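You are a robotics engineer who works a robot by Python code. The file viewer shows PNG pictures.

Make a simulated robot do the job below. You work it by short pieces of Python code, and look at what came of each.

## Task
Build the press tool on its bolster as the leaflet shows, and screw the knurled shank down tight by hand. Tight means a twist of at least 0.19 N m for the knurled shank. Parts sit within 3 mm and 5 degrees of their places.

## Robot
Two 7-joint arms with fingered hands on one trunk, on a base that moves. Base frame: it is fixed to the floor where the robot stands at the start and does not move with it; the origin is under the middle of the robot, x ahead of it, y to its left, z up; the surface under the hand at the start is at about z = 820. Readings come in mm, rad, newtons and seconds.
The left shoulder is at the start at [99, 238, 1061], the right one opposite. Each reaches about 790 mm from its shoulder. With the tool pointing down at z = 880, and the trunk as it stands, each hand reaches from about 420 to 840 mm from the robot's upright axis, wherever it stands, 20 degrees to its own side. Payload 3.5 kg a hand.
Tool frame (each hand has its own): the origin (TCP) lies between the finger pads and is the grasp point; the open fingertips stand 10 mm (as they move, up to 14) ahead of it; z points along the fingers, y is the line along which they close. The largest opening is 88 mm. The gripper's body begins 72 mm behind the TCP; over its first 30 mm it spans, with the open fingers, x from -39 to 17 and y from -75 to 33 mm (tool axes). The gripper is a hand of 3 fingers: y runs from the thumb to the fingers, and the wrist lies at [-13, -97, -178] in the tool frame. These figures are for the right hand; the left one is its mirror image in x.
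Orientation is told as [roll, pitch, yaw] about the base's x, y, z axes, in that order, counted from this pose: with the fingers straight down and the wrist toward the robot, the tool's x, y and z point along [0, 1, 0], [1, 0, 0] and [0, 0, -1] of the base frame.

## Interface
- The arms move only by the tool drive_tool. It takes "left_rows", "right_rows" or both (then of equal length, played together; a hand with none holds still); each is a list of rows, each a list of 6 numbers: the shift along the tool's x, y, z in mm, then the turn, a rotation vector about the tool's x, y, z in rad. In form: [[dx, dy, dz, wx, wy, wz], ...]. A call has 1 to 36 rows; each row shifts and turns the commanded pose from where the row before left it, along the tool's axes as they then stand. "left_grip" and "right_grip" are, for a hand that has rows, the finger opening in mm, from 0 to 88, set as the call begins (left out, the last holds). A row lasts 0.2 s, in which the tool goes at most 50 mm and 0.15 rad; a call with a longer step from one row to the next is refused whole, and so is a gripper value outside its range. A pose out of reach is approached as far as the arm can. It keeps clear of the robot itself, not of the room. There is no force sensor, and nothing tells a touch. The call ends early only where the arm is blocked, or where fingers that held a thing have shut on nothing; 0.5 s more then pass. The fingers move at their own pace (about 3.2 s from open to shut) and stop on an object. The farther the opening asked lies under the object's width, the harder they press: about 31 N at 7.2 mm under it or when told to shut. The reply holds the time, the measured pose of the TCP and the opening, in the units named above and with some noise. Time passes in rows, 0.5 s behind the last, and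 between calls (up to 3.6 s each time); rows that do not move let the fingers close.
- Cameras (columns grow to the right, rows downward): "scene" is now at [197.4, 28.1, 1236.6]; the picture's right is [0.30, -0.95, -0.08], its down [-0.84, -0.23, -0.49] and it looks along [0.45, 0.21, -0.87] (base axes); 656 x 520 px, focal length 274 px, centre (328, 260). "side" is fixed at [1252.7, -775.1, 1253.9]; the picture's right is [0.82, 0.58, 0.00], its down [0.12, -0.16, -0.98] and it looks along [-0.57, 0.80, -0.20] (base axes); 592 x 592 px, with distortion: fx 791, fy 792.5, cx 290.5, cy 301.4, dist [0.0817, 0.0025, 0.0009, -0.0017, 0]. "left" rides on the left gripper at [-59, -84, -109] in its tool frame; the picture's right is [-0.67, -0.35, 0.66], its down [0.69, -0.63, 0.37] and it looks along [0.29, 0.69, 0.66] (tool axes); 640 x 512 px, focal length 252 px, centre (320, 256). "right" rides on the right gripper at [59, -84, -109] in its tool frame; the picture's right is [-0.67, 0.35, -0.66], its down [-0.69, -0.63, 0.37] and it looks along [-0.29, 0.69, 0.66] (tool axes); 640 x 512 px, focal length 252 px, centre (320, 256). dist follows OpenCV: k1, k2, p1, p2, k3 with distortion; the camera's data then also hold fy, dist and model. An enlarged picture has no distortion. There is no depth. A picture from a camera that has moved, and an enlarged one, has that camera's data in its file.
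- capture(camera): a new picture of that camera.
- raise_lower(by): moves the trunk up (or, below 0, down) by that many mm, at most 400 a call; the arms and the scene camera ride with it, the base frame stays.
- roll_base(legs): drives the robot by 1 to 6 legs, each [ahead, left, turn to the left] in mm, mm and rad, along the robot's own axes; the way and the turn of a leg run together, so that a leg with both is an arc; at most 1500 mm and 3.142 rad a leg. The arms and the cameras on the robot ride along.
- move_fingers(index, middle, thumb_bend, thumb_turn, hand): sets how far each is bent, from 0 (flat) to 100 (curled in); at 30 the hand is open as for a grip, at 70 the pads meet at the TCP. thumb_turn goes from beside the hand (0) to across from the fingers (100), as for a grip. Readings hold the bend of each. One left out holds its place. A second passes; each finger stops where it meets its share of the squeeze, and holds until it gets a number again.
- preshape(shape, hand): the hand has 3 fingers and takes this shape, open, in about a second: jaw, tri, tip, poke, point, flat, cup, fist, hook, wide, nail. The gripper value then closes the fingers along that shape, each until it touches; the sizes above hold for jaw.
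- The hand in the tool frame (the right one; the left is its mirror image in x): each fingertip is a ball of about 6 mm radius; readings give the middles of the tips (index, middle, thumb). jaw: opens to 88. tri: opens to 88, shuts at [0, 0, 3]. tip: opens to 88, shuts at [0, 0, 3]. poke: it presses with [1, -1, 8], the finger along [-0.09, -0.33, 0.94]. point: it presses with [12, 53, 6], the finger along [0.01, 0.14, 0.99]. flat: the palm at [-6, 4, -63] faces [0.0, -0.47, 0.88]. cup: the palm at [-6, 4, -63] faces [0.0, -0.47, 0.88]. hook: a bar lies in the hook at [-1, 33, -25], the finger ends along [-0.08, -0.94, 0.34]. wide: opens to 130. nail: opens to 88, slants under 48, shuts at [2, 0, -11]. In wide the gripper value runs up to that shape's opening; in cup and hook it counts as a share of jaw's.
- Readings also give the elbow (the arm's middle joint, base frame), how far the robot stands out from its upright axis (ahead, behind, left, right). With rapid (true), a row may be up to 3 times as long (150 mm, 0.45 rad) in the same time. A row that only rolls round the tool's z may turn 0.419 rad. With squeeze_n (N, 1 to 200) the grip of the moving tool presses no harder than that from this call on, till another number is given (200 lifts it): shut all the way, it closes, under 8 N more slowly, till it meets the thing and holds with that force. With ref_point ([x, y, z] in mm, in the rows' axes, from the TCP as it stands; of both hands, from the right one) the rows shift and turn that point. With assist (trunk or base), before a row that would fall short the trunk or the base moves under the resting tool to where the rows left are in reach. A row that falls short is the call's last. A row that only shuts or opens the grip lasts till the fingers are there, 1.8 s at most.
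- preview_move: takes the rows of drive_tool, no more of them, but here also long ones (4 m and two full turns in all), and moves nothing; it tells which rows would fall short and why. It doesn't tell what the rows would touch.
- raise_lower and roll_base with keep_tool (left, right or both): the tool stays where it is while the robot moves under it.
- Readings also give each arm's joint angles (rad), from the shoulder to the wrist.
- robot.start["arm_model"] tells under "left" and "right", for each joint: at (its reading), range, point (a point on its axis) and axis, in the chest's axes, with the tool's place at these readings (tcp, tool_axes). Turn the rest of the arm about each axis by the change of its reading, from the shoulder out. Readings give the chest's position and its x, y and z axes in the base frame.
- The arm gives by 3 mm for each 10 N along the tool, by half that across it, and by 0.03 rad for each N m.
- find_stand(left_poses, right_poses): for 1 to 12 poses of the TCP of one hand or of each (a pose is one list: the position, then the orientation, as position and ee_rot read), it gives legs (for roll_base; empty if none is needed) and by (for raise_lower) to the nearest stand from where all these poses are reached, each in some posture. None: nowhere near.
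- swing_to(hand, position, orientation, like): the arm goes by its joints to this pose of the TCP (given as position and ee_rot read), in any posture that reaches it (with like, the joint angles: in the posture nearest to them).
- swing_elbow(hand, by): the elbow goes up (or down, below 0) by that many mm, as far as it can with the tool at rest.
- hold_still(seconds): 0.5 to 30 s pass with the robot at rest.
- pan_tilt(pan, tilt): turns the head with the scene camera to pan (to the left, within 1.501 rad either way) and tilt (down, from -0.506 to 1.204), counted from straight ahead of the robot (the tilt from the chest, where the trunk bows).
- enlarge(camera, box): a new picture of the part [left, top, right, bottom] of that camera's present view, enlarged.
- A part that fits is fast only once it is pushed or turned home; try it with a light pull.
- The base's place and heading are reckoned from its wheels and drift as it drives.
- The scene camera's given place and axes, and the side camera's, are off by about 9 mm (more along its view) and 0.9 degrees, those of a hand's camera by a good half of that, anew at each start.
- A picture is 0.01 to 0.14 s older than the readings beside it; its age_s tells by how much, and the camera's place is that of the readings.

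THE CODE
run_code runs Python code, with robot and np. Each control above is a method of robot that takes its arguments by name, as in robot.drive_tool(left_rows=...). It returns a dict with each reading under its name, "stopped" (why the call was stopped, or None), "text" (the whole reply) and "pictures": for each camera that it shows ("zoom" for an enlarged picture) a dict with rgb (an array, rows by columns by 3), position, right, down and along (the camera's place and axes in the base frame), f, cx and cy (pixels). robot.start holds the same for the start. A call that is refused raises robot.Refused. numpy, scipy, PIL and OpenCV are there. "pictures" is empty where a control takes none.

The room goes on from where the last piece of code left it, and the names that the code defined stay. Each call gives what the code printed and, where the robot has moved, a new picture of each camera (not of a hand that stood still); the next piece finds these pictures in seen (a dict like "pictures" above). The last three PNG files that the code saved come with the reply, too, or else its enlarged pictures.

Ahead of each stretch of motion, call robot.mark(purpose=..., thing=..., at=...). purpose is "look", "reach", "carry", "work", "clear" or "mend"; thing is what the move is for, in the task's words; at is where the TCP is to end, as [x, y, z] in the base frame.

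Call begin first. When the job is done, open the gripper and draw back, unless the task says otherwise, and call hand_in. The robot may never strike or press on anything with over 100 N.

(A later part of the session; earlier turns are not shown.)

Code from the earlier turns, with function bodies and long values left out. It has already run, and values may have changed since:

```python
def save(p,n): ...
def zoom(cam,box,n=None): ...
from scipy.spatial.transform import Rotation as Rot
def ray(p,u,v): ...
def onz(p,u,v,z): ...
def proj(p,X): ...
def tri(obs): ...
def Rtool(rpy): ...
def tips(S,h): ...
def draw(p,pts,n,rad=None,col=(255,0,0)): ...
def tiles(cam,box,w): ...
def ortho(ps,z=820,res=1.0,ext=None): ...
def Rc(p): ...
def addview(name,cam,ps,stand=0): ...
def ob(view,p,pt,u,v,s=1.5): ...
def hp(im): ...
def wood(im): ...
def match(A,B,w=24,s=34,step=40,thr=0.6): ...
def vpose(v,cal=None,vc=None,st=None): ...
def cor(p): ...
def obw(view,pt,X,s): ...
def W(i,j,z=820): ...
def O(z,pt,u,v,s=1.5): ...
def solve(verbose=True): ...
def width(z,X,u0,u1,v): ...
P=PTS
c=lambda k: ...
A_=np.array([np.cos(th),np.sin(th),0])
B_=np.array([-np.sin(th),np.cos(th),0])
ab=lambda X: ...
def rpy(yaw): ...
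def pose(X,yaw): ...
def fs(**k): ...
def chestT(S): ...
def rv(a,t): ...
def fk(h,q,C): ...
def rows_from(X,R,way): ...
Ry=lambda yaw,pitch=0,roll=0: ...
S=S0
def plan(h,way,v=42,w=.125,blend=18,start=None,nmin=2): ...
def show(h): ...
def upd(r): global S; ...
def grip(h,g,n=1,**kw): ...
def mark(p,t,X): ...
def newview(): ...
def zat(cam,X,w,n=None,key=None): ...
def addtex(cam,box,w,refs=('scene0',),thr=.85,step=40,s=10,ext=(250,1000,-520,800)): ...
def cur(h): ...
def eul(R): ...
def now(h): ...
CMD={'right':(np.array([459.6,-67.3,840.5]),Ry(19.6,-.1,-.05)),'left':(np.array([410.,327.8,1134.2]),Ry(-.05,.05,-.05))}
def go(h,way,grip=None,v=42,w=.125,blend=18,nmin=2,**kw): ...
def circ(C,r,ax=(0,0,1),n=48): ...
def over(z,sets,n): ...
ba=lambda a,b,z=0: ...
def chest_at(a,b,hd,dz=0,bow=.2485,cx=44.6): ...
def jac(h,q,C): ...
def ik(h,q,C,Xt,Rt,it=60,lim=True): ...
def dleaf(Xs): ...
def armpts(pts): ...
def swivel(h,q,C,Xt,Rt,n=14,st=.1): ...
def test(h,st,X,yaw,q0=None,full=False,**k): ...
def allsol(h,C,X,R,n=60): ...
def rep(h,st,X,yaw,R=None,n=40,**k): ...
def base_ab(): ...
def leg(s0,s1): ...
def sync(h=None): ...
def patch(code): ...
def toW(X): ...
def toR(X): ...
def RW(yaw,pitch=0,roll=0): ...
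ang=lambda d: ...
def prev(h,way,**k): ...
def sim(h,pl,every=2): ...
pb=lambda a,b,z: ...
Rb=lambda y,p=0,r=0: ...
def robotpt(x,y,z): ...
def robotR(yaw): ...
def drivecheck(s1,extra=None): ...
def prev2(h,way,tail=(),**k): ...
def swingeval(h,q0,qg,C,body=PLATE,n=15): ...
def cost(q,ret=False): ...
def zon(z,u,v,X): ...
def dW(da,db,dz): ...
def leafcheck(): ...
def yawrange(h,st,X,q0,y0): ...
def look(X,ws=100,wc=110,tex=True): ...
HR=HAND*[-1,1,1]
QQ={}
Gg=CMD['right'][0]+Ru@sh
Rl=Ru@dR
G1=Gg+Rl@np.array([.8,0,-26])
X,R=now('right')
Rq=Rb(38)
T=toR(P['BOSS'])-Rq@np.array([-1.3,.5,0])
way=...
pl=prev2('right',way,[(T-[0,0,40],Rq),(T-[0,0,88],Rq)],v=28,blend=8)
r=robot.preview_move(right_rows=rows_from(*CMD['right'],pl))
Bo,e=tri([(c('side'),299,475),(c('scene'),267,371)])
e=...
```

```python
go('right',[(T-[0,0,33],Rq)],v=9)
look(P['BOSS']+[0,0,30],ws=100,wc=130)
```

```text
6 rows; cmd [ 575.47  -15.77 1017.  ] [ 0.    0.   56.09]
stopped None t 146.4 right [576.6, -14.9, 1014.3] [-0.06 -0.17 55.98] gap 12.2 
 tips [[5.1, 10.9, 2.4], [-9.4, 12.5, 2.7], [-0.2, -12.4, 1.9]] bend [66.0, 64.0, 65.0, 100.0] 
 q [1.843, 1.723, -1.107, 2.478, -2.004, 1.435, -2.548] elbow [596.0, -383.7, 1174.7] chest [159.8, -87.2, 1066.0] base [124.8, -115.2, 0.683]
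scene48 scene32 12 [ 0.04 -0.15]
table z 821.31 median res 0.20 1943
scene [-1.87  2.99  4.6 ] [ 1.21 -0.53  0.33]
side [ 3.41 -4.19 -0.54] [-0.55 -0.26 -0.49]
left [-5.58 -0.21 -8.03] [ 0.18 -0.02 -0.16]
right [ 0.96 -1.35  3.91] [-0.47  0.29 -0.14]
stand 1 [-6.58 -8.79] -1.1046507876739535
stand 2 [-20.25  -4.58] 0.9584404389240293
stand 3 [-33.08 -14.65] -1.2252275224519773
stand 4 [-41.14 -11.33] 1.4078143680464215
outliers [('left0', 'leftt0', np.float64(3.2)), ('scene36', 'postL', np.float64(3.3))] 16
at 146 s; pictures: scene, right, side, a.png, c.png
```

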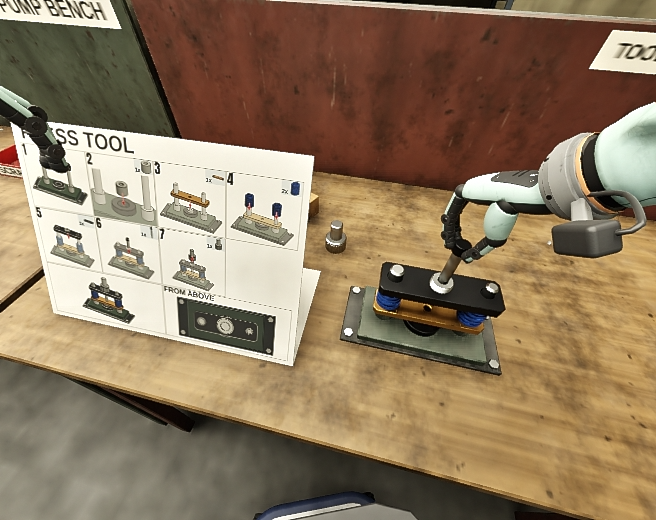

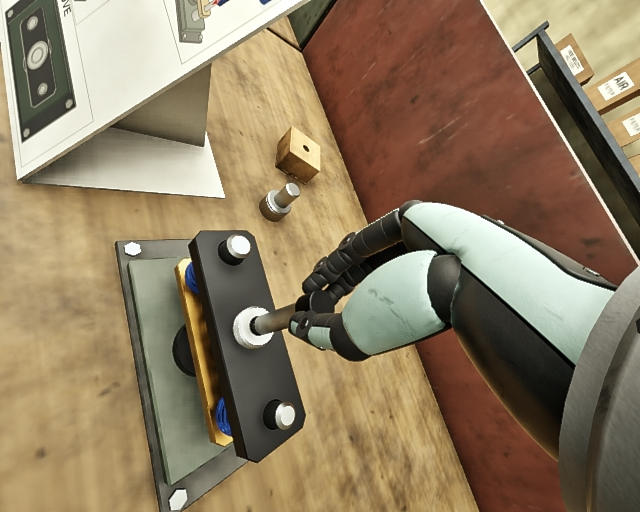

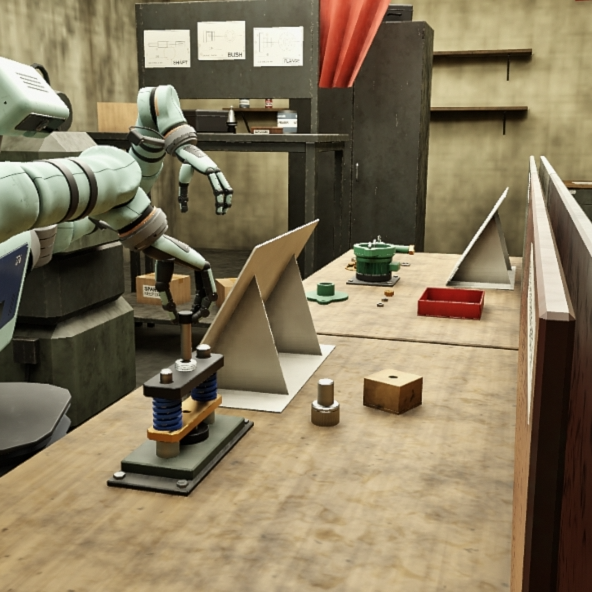

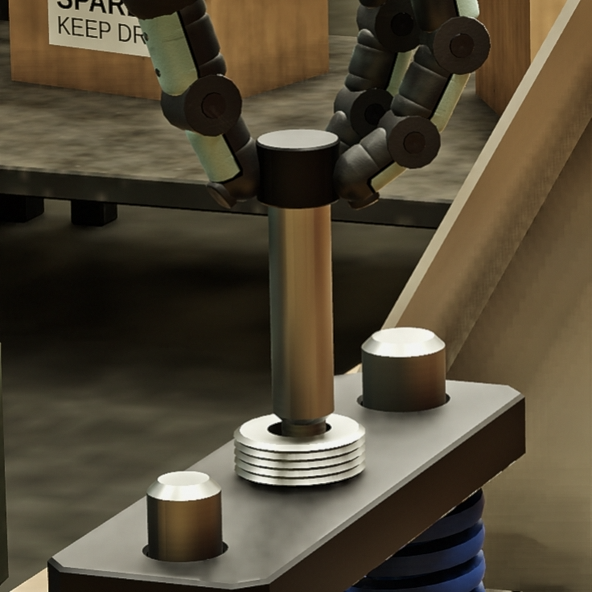

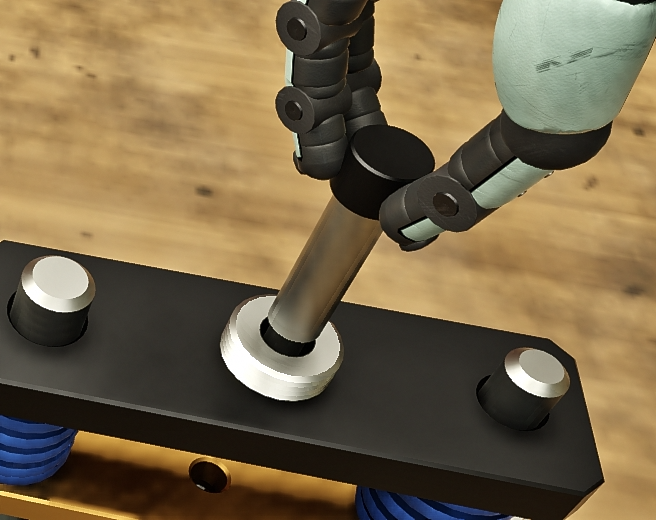

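```python
Bo,e=tri([(c('side'),299.5,429),(c('scene'),288,335)]);print(Bo-P['BOSS'],e)
for nm,a,b in [('top',(298,139),(393,152)),('step',(303.5,411),(295.5,321))]:
    Q,e=tri([(c('side'),*a),(c('scene'),*b)]);QQ[nm]=ab(Q-Bo);print(nm,QQ[nm],e)
op=np.array([-1.3,.5,0]);A0=CMD['right'][0]+Rq@op+dW(-QQ['step'][0],-QQ['step'][1],0)
def ax(z,yw,A=None):
    R=Rb(yw);X=(A0 if A is None else A)-R@op;X[2]=z;return X,R
assert np.hypot(*QQ['step'][:2])<2
go('right',[ax(1015.5,39),ax(1005,46)],v=2.5,w=.04,blend=0)
look(P['BOSS']+[0,0,20],ws=100,wc=130,tex=False);zoom('right',[220,240,380,368],'b.png');
```

```text
[ 0.05 -0.04 -0.16] [0.12 0.12]
top [ 1.52 -1.08 68.5 ] [0.05 0.05]
step [ 1.34 -0.51  4.56] [0.15 0.15]
8 rows; cmd [ 574.01  -15.89 1005.  ] [ 0.    0.   64.09]
stopped None t 148.5 right [574.5, -14.6, 1004.6] [ 0.06  0.17 64.  ] gap 11.9 
 tips [[5.4, 11.9, 2.9], [-8.5, 13.0, 3.4], [0.0, -13.8, 2.5]] bend [65.0, 63.0, 64.0, 100.0] 
 q [1.787, 1.754, -1.114, 2.47, -1.92, 1.3, -2.677] elbow [588.8, -396.7, 1169.8] chest [159.8, -87.3, 1066.0] base [124.8, -115.2, 0.683]
at 149 s; pictures: scene, right, side, a.png, c.png, b.png
```

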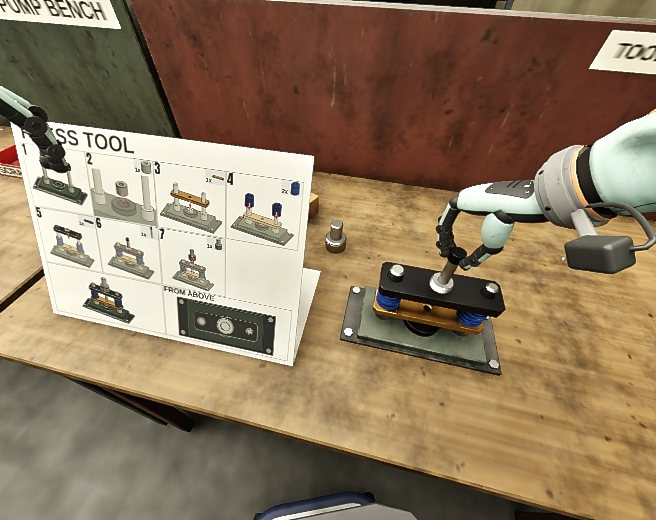

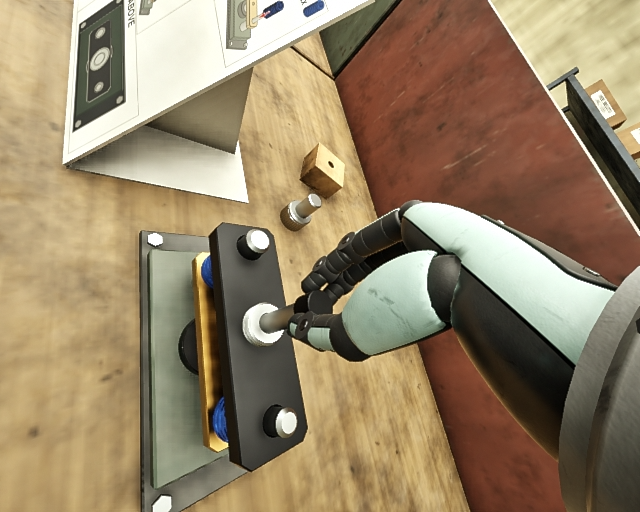

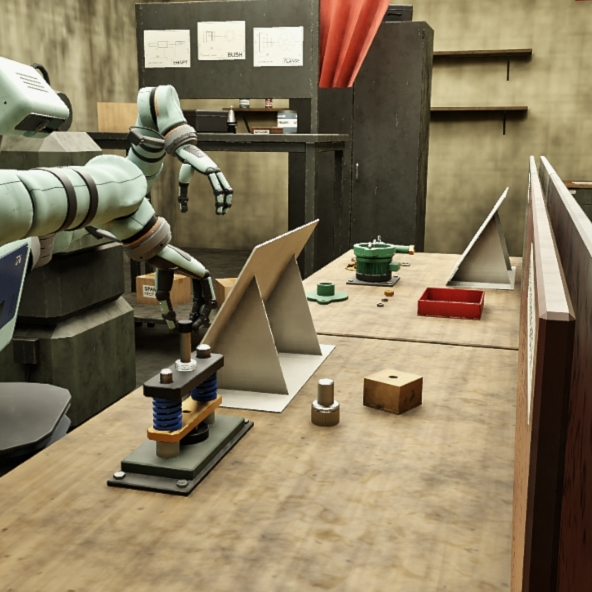

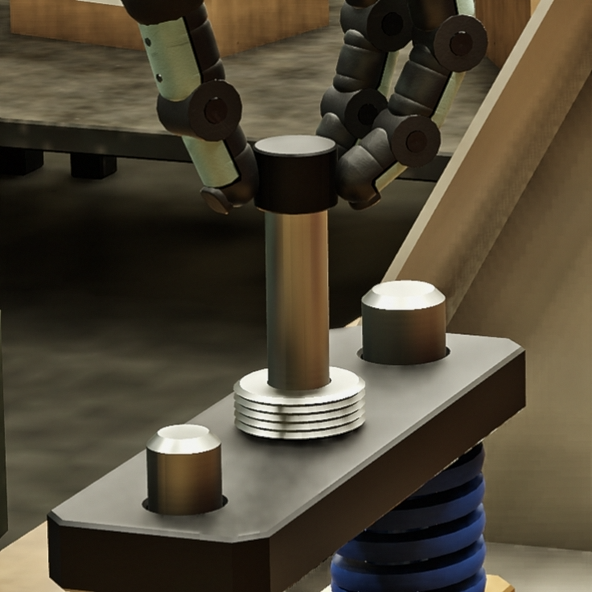

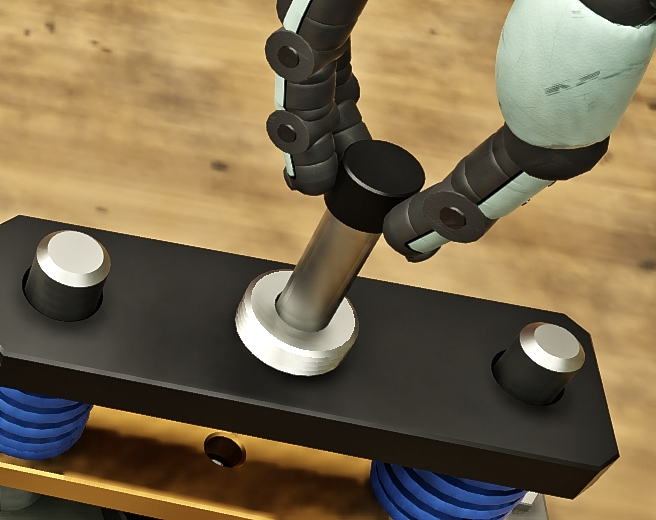

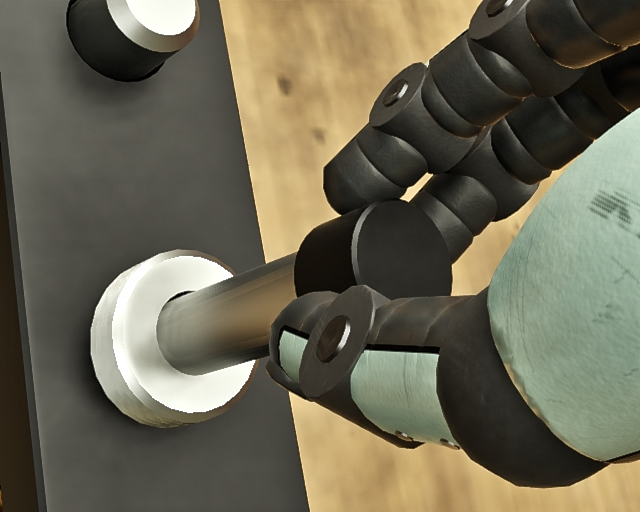

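```python
Q,e=tri([(c('side'),295,146),(c('scene'),384,167)]);d=ab(Q-P['BOSS']);print(d,e)
A0=A0+dW(-d[0]*.5,-d[1]*.5,0);zE=1005-(d[2]-15.5)
pl=prev2('right',[ax(zE,56)],v=7,w=.04)
go('right',[ax(zE,56)],v=7,w=.04)
look(P['BOSS']+[0,0,-25],ws=110,wc=130,tex=False);zoom('right',[220,240,380,368],'b.png');
```

```text
[ 0.41 -0.4  55.59] [0.2 0.2]
8 every row is in reach
8 rows; cmd [573.75 -16.   964.91] [ 0.    0.   74.09]
stopped None t 150.6 right [573.4, -13.7, 963.5] [ 0.06  0.06 74.08] gap 12.9 
 tips [[4.9, 11.2, 3.5], [-10.3, 12.3, 3.4], [0.1, -12.6, 2.3]] bend [66.0, 64.0, 64.0, 100.0] 
 q [1.662, 1.772, -1.164, 2.48, -1.892, 1.086, -2.81] elbow [590.2, -394.0, 1158.0] chest [159.7, -87.4, 1066.0] base [124.8, -115.2, 0.683]
at 151 s; pictures: scene, right, side, a.png, c.png, b.png
```

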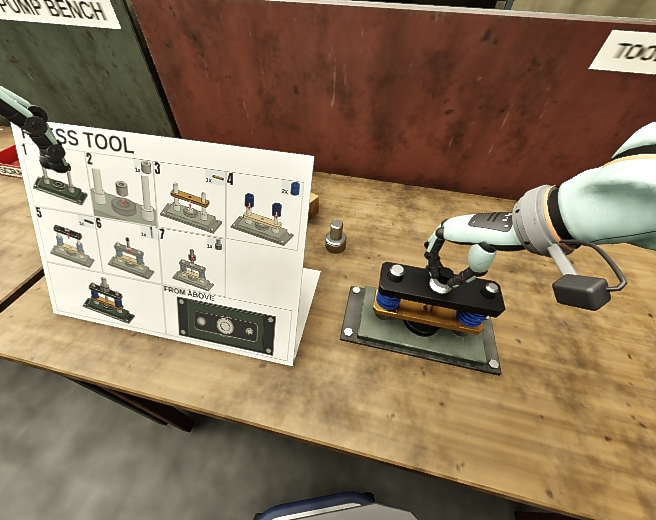

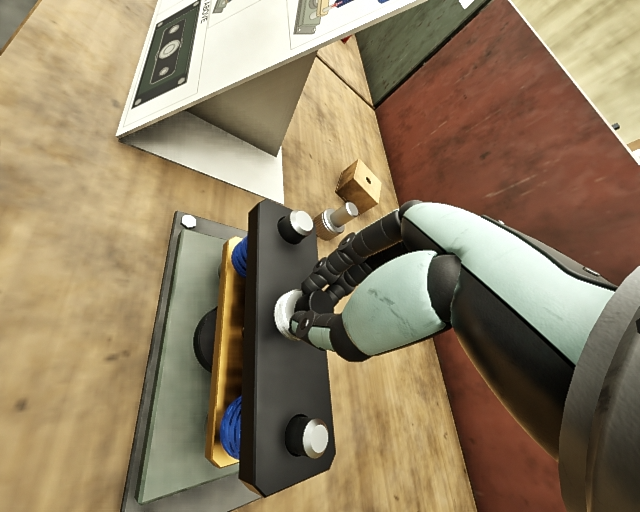

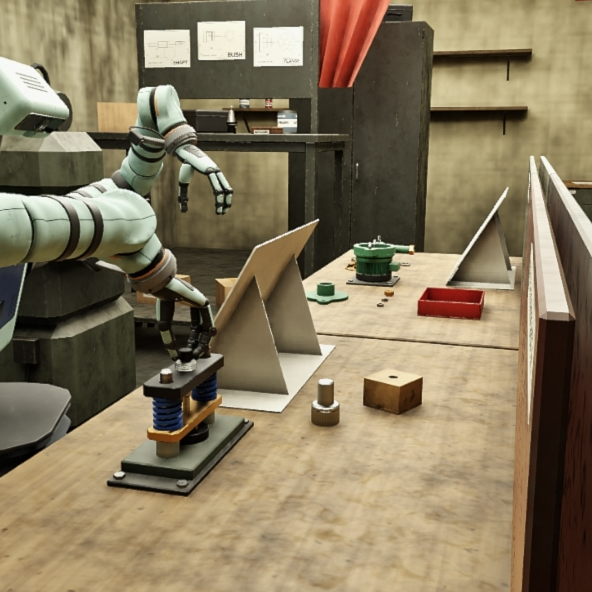

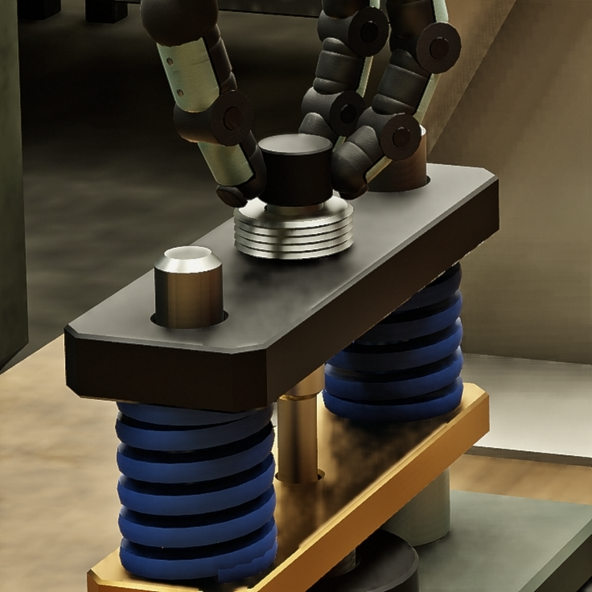

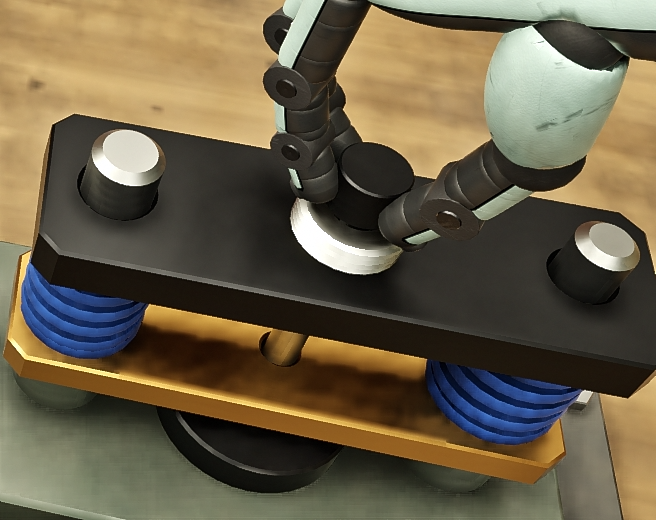

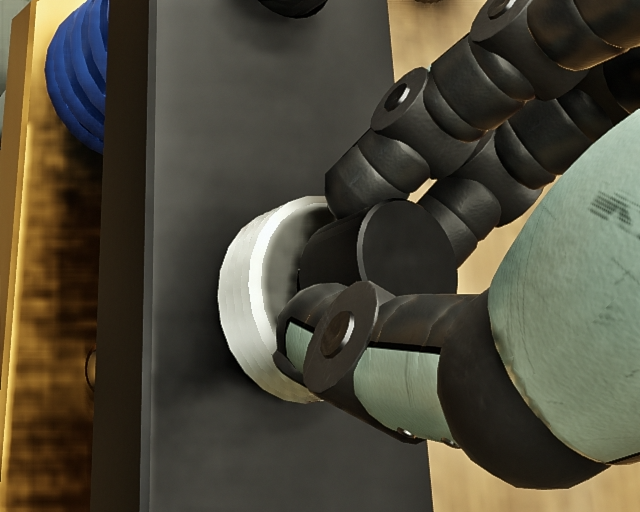

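```python
def dasm(Xs):
    q=np.abs(np.stack([Xs@A_,Xs@B_,Xs[...,2]],-1)-[501,-192,895])-[26,82,72];return np.linalg.norm(np.maximum(q,0),axis=-1)
def sim2(h,pl):
    q=np.array(S[h+'_joint angles']);C=chestT(S);o=[]
    for X,R in pl:
        q,e,pts=ik(h,q,C,X,R);A=toW(armpts(pts));Hd=toW(X+HR@R.T);o.append([dleaf(A).min(),dleaf(Hd).min(),dasm(A).min(),dasm(Hd).min()])
    print(np.array(o).round().astype(int).T,q);return np.array(o)
Rk=Rb(45);Gk=toR(P['shank'])-Rk@np.array([-1.3,.3,0]);C=CMD['right'][0]
wayK=[(C+[0,0,42],Rb(54)),(pb(620,-90,1000),Rk),(Gk+[0,0,70],Rk),(Gk+[0,0,2],Rk)];tl=[(Gk-[0,0,20],Rk),(Gk-[0,0,42],Rk)]
pl=prev2('right',wayK,tl,v=36,blend=10);o=sim2('right',pl+tl)
assert o[:,0].min()>90 and o[:,1].min()>50 and o[:,2].min()>65
mark('clear','punch',C+[0,0,42])
grip('right',30)
mark('reach','knurled shank',Gk-[0,0,42])
go('right',wayK,v=36,blend=10,grip=57)
X,R=now('right');newview();zat('side',P['shank']-[0,0,10],110,'a.png');zat('right',P['shank']-[0,0,20],170,'b.png');zat('side',P['BOSS']-[0,0,25],110,'c.png',key='d10');print(R.T@(toR(P['shank'])-X))
```

```text
13 every row is in reach
[[255 257 241 216 193 173 156 135 116 105 105 107 108 114 121]
 [148 147 136 126 122 127 108  81  54  34  41  50  54  63  73]
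 [140 164 173 171 170 171 174 167 160 154 133 118 113 101  87]
 [  0  22  31  29  31  46  66  78  97 109  91  80  78  76  76]] [ 1.59  0.93 -1.34  1.64 -2.34  1.09 -2.63]
Traceback (most recent call last):
  File "code99", line 12, in <module>
    assert o[:,0].min()>90 and o[:,1].min()>50 and o[:,2].min()>65
           ^^^^^^^^^^^^^^^^^^^^^^^^^^^^^^^^^^^^^^^^^^^^^^^^^^^^^^^
AssertionError
at 151 s; pictures: scene, side
```

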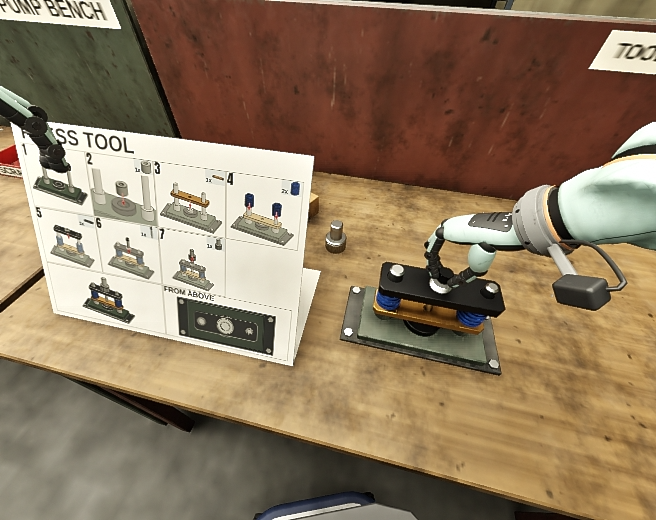

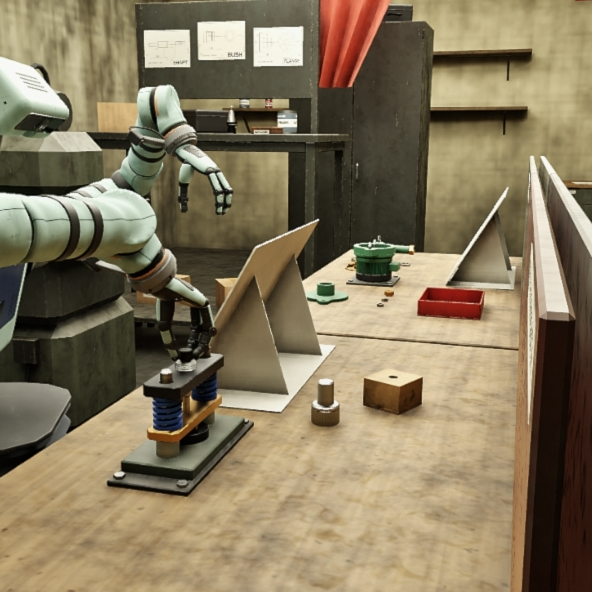

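```python
Rk=Rb(55);Gk=toR(P['shank'])-Rk@np.array([-1.3,.3,0])
wayK=[(C+[0,0,42],Rb(54)),(pb(615,-135,995),Rb(52)),(Gk+dW(0,-12,40),Rk),(Gk+[0,0,16],Rk)];tl=[(Gk-[0,0,20],Rk),(Gk-[0,0,42],Rk)]
pl=prev2('right',wayK,tl,v=36,blend=10);o=sim2('right',pl+tl)
assert o[:,0].min()>90 and o[:,1].min()>50 and o[:,2].min()>65
assert robot.preview_move(right_rows=rows_from(*CMD['right'],pl+tl))['text'].startswith('every')
mark('clear','punch',C+[0,0,42])
grip('right',30)
mark('reach','knurled shank',Gk-[0,0,42])
go('right',wayK,v=36,blend=10,grip=57)
X,R=now('right');newview();zat('side',P['shank']-[0,0,10],110,'a.png');zat('right',P['shank']-[0,0,20],170,'b.png');zat('side',P['BOSS']-[0,0,25],110,'c.png',key='d10');print(R.T@(toR(P['shank'])-X))
```

```text
12 every row is in reach
[[255 258 245 227 212 200 180 157 139 128 122 121 129 137]
 [148 147 141 138 142 151 141 116  94  74  67  66  79  87]
 [140 164 172 169 167 170 163 152 144 139 130 127 106  91]
 [  0  22  30  27  37  60  72  82  76  69  64  63  55  55]] [ 1.58  0.95 -1.33  1.6  -2.17  0.99 -2.87]
stopped None t 152.0 right [573.4, -13.5, 963.9] [ 0.06  0.06 74.08] gap 28.7 
 tips [[5.1, 20.2, 2.7], [-8.7, 21.3, 4.0], [0.3, -22.3, 2.9]] bend [57.0, 56.0, 57.0, 100.0] 
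 q [1.663, 1.772, -1.164, 2.48, -1.89, 1.086, -2.812] elbow [590.2, -394.0, 1158.0] chest [159.7, -87.3, 1066.0] base [124.8, -115.2, 0.683]
12 rows; cmd [668.12 197.75 902.86] [ 0.    0.   73.09]
stopped None t 154.8 right [669.9, 197.8, 903.4] [ 0.06  0.23 72.77] gap 57.2 
 tips [[4.9, 33.7, 3.1], [-9.0, 34.4, 3.6], [-0.1, -35.3, 3.0]] bend [44.0, 44.0, 44.0, 100.0] 
 q [1.691, 1.002, -1.314, 1.634, -2.084, 1.089, -2.92] elbow [651.7, -185.4, 1100.0] chest [160.7, -87.0, 1066.0] base [124.8, -115.2, 0.683]
now right [670.53 198.06 903.72] [ 0.13  0.24 72.8 ]
[ 0.87 -0.64 16.86]
at 155 s; pictures: scene, right, side, a.png, b.png, c.png
```

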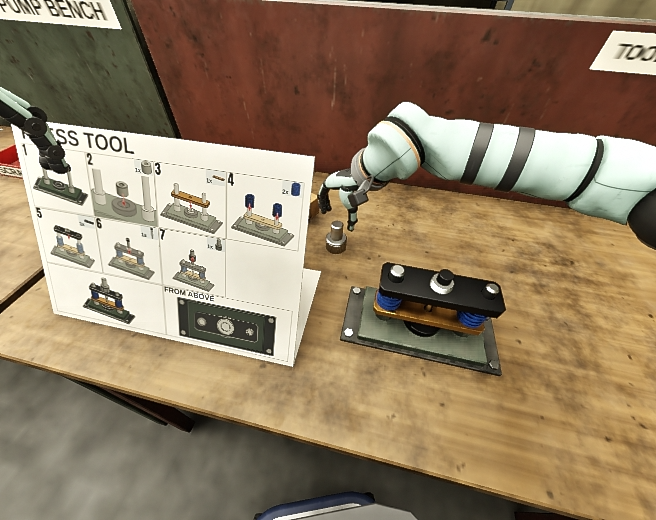

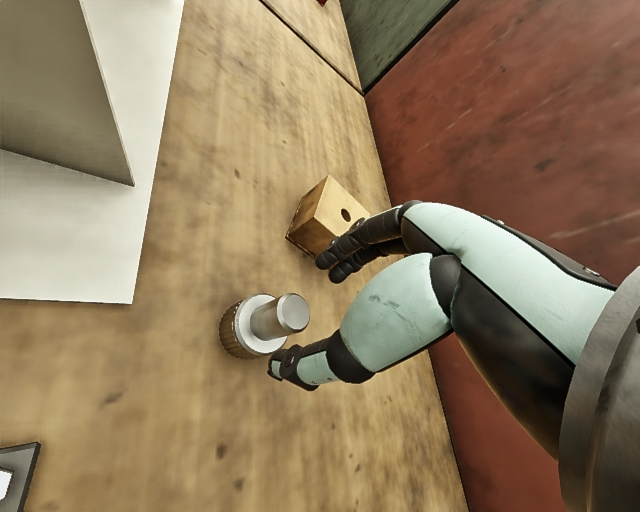

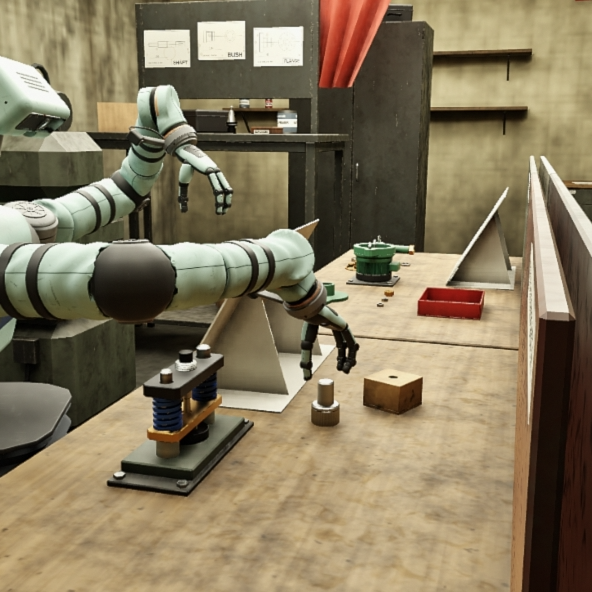

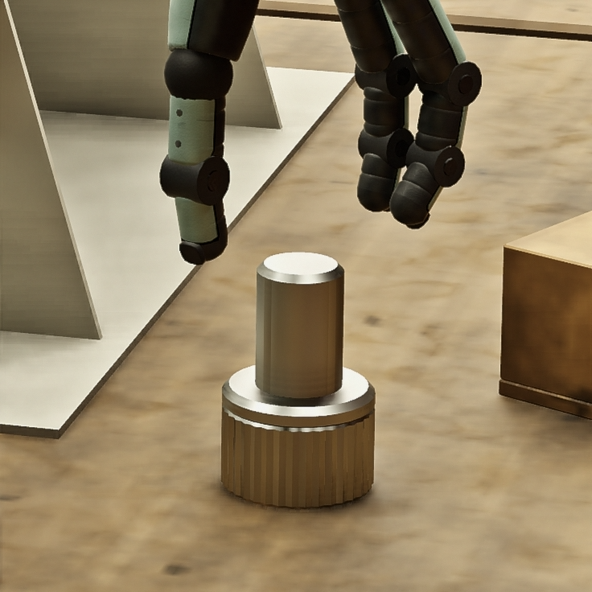

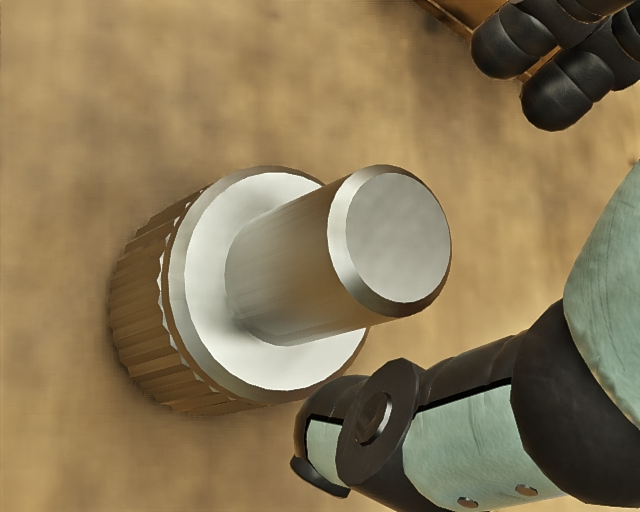

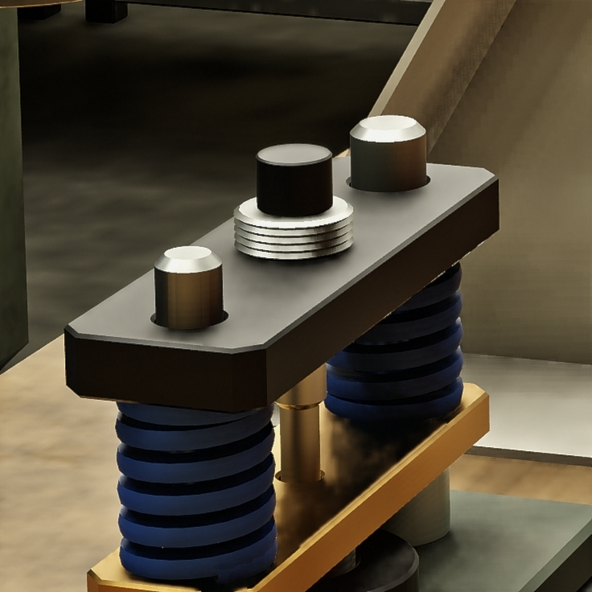

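```python
Q,e=tri([(c('side'),301,263),(c('right'),396,237)]);o=R.T@(toR(Q)-X);print(o,e,'knurl top',zon('side',299,386,P['shank']),'punch top',zon('d10',294.5,154,P['BOSS']))
Gg=CMD['right'][0]+Rk@np.array([(o[0]+1.0)*.6,(o[1]-.3)*.6,0]);Gg[2]=843.5
go('right',[(Gg,Rk)],v=16)
X,R=now('right');newview();zat('side',P['shank']-[0,0,10],110,'a.png');zat('right',P['shank']-[0,0,30],170,'b.png');print(R.T@(toR(Q)-X))
```

```text
[ 0.33 -0.89 15.88] [0.22 0.22] knurl top 850.6996844546904 punch top 967.1141123589153
6 rows; cmd [667.15 197.29 843.5 ] [ 0.    0.   73.09]
stopped None t 156.2 right [666.8, 197.8, 841.7] [ 0.06  0.23 72.77] gap 57.2 
 tips [[4.9, 33.7, 3.1], [-9.0, 34.4, 3.6], [-0.1, -35.3, 3.0]] bend [44.0, 44.0, 44.0, 100.0] 
 q [1.588, 0.958, -1.347, 1.621, -2.175, 0.986, -2.843] elbow [650.2, -187.1, 1067.0] chest [160.7, -87.0, 1066.0] base [124.8, -115.2, 0.683]
now right [669.14 196.55 843.72] [ 0.08  0.13 72.75]
[ -0.46   0.8  -44.12]
at 156 s; pictures: scene, right, side, a.png, b.png
```

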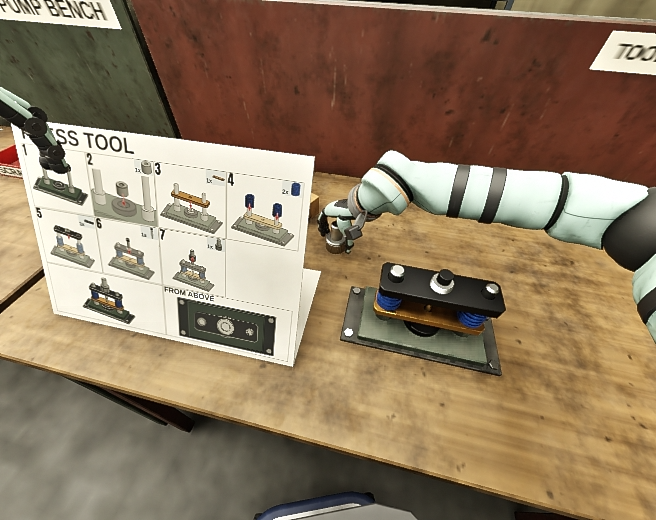

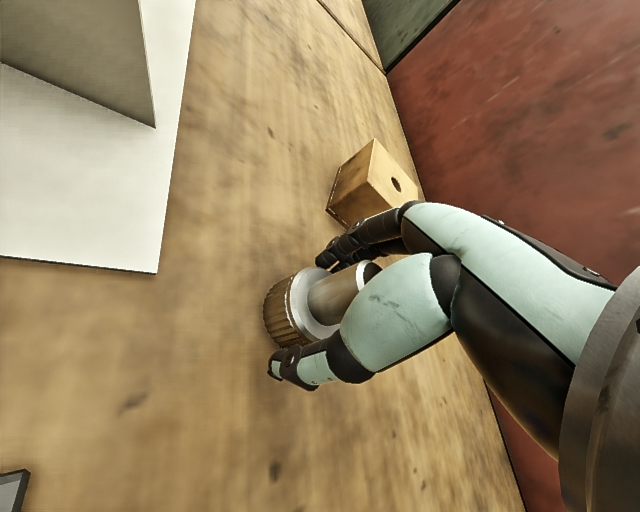

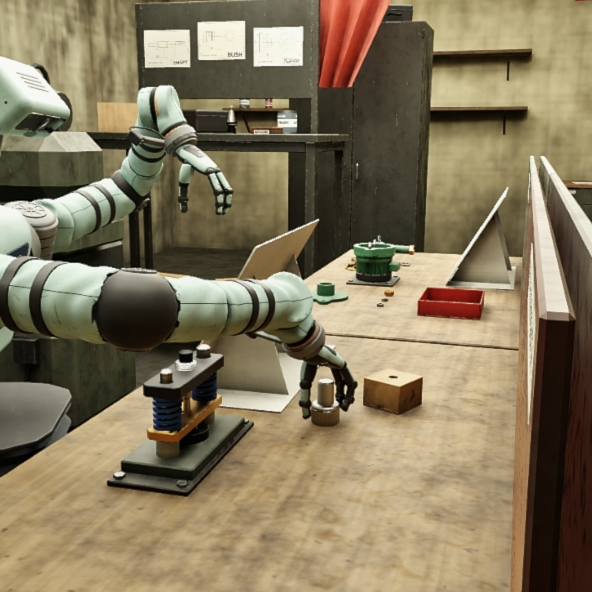

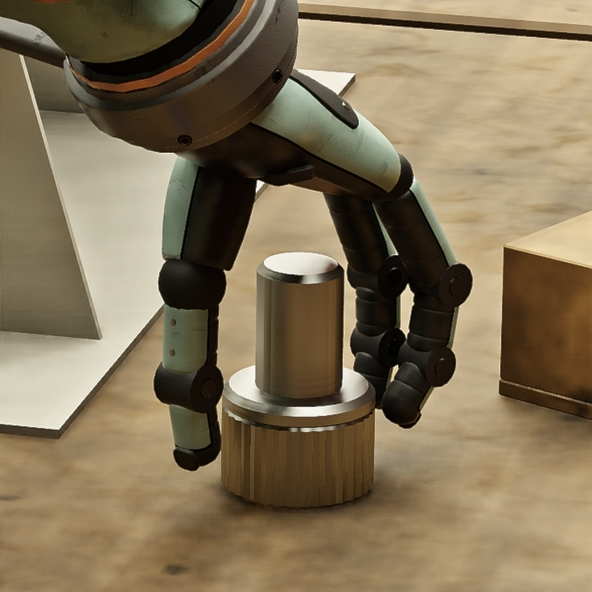

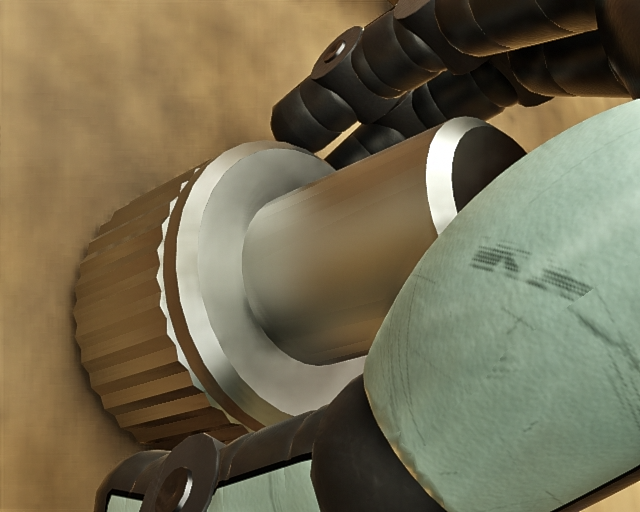

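```python
grip('right',36,squeeze_n=22)
zoom('right',[220,230,400,374],'c.png')
assert 32<S['right_finger_gap']<45
mark('carry','knurled shank',[536,-13,975])
G1=Gg+dW(0,-4,35)
go('right',[(G1,Rk)],v=14)
X,R=now('right');newview();zat('side',P['shank']+[0,0,10],110,'a.png');zoom('right',[220,230,400,374],'b.png');
ok=np.array([-1.,.5,0]);Rq=Rb(56);T=toR(P['BOSS'])-Rq@ok;T[2]=996
way=[(pb(620,-110,1005),Rb(52)),(T+dW(35,25,20),Rb(54)),(T+[0,0,16],Rq),(T,Rq)]
pl=prev2('right',way,[(T-[0,0,24],Rq)],v=30,blend=10);o=sim2('right',pl)
```

```text
stopped None t 157.5 right [666.9, 198.0, 841.7] [ 0.06  0.11 72.77] gap 35.4 
 tips [[4.8, 25.6, 3.2], [-10.0, 24.7, 4.3], [0.4, -25.0, 3.3]] bend [53.0, 53.0, 55.0, 100.0] 
 q [1.587, 0.96, -1.346, 1.621, -2.175, 0.984, -2.843] elbow [650.2, -187.1, 1067.0] chest [160.7, -86.8, 1066.0] base [124.8, -115.2, 0.683]
5 rows; cmd [668.39 193.49 878.5 ] [ 0.    0.   73.09]
stopped None t 159.0 right [669.0, 195.0, 877.4] [ 0.17  0.11 72.77] gap 37.1 
 tips [[4.8, 25.6, 3.2], [-9.0, 24.7, 3.5], [0.5, -27.2, 3.2]] bend [53.0, 53.0, 53.0, 100.0] 
 q [1.648, 0.998, -1.332, 1.644, -2.119, 1.04, -2.883] elbow [653.9, -189.2, 1085.2] chest [161.1, -86.8, 1066.0] base [124.8, -115.2, 0.683]
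now right [670.32 194.83 879.42] [ 0.14  0.09 72.86]
13 every row is in reach
[[130 132 136 143 156 172 186 199 214 233 252 259 259]
 [ 77  79  88 100 114 130 135 127 125 130 140 146 147]
 [113 116 126 140 157 174 181 179 180 182 180 169 163]
 [ 49  46  57  76  78  73  63  47  39  40  38  27  21]] [ 1.75  1.78 -1.15  2.44 -1.8   1.16 -2.89]
at 159 s; pictures: scene, right, side, c.png, a.png, b.png
```

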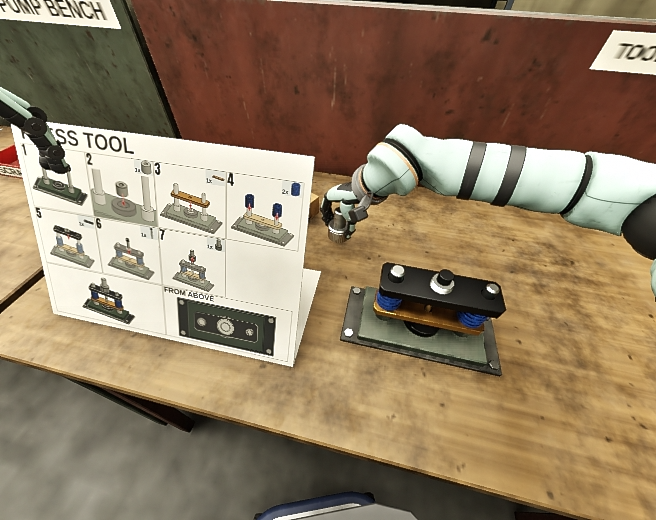

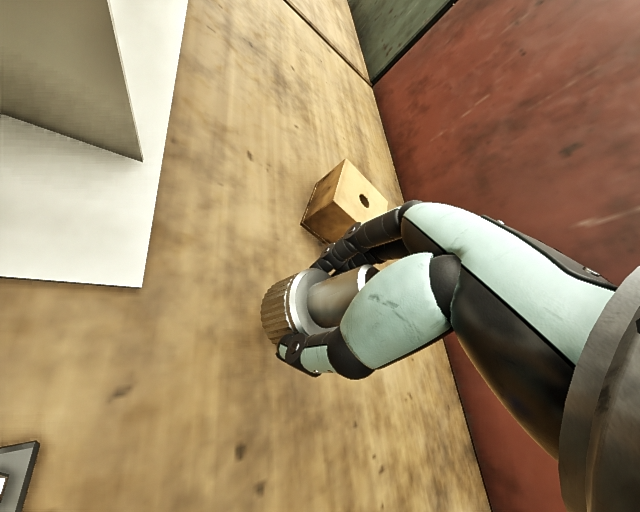

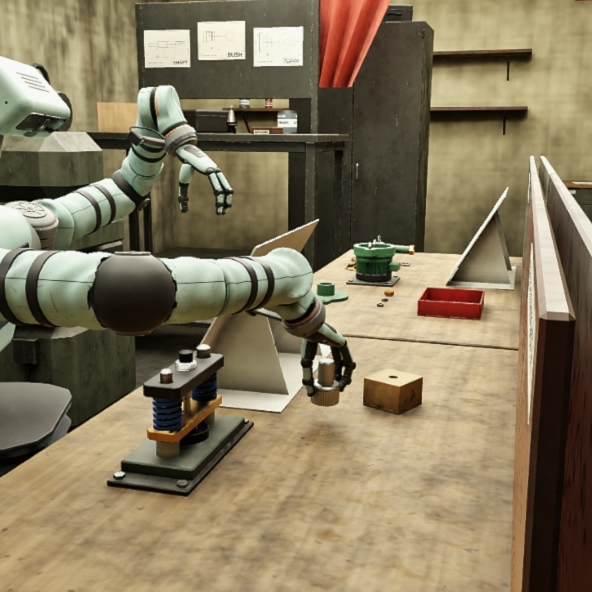

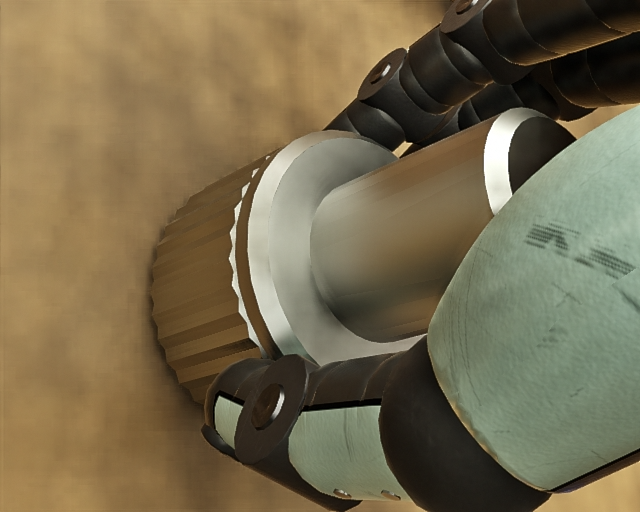

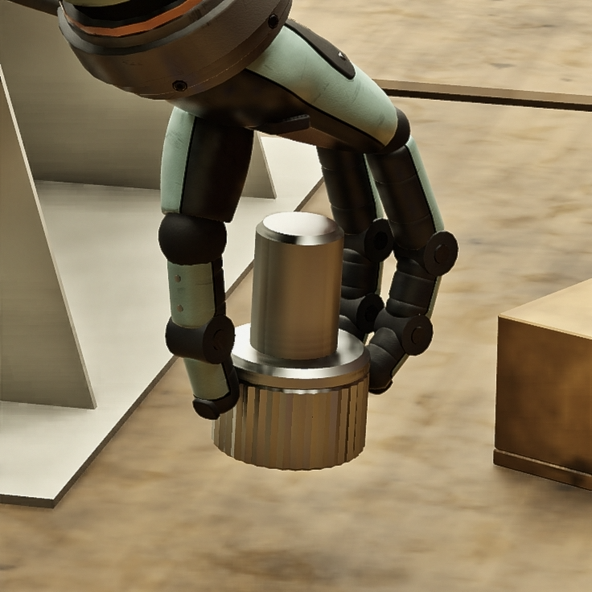

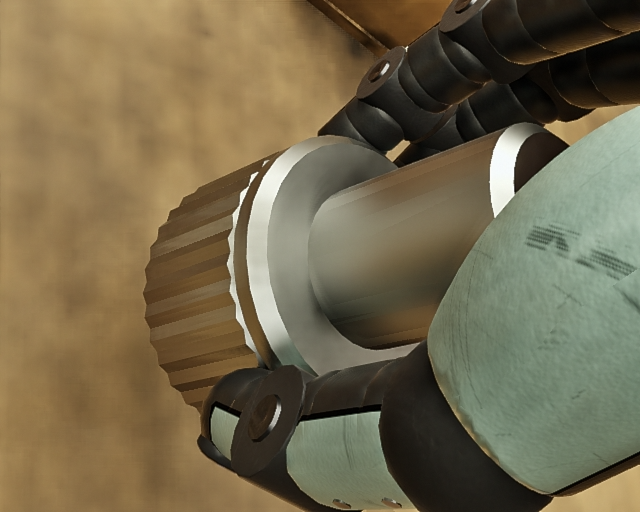

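```python
go('right',way,v=30,blend=10)
look(P['BOSS']+[0,0,40],ws=110,wc=150);zoom('right',[220,230,400,374],'b.png');
```

```text
13 rows; cmd [575.72 -16.26 996.  ] [ 0.    0.   74.09]
stopped None t 162.1 right [576.6, -14.7, 994.9] [ 0.23  0.   73.85] gap 36.4 
 tips [[5.3, 24.7, 4.2], [-9.0, 24.7, 3.5], [0.2, -26.2, 3.8]] bend [53.0, 52.0, 53.0, 100.0] 
 q [1.724, 1.78, -1.117, 2.438, -1.798, 1.162, -2.883] elbow [586.3, -398.3, 1169.6] chest [159.9, -86.4, 1067.4] base [124.8, -115.2, 0.683]
scene54 scene32 12 [-0.02 -0.07]
table z 821.31 median res 0.20 1967
scene [-1.87  2.99  4.6 ] [ 1.21 -0.53  0.33]
side [ 3.41 -4.19 -0.54] [-0.55 -0.26 -0.49]
left [-5.58 -0.21 -8.03] [ 0.18 -0.02 -0.16]
right [ 0.96 -1.35  3.9 ] [-0.47  0.29 -0.14]
stand 1 [-6.58 -8.79] -1.1046960104278134
stand 2 [-20.25  -4.58] 0.9584516080157649
stand 3 [-33.08 -14.65] -1.2252895469693164
stand 4 [-41.14 -11.34] 1.407479247547563
outliers [('left0', 'leftt0', np.float64(3.2)), ('scene36', 'postL', np.float64(3.3))] 16
at 162 s; pictures: scene, right, side, a.png, c.png, b.png
```

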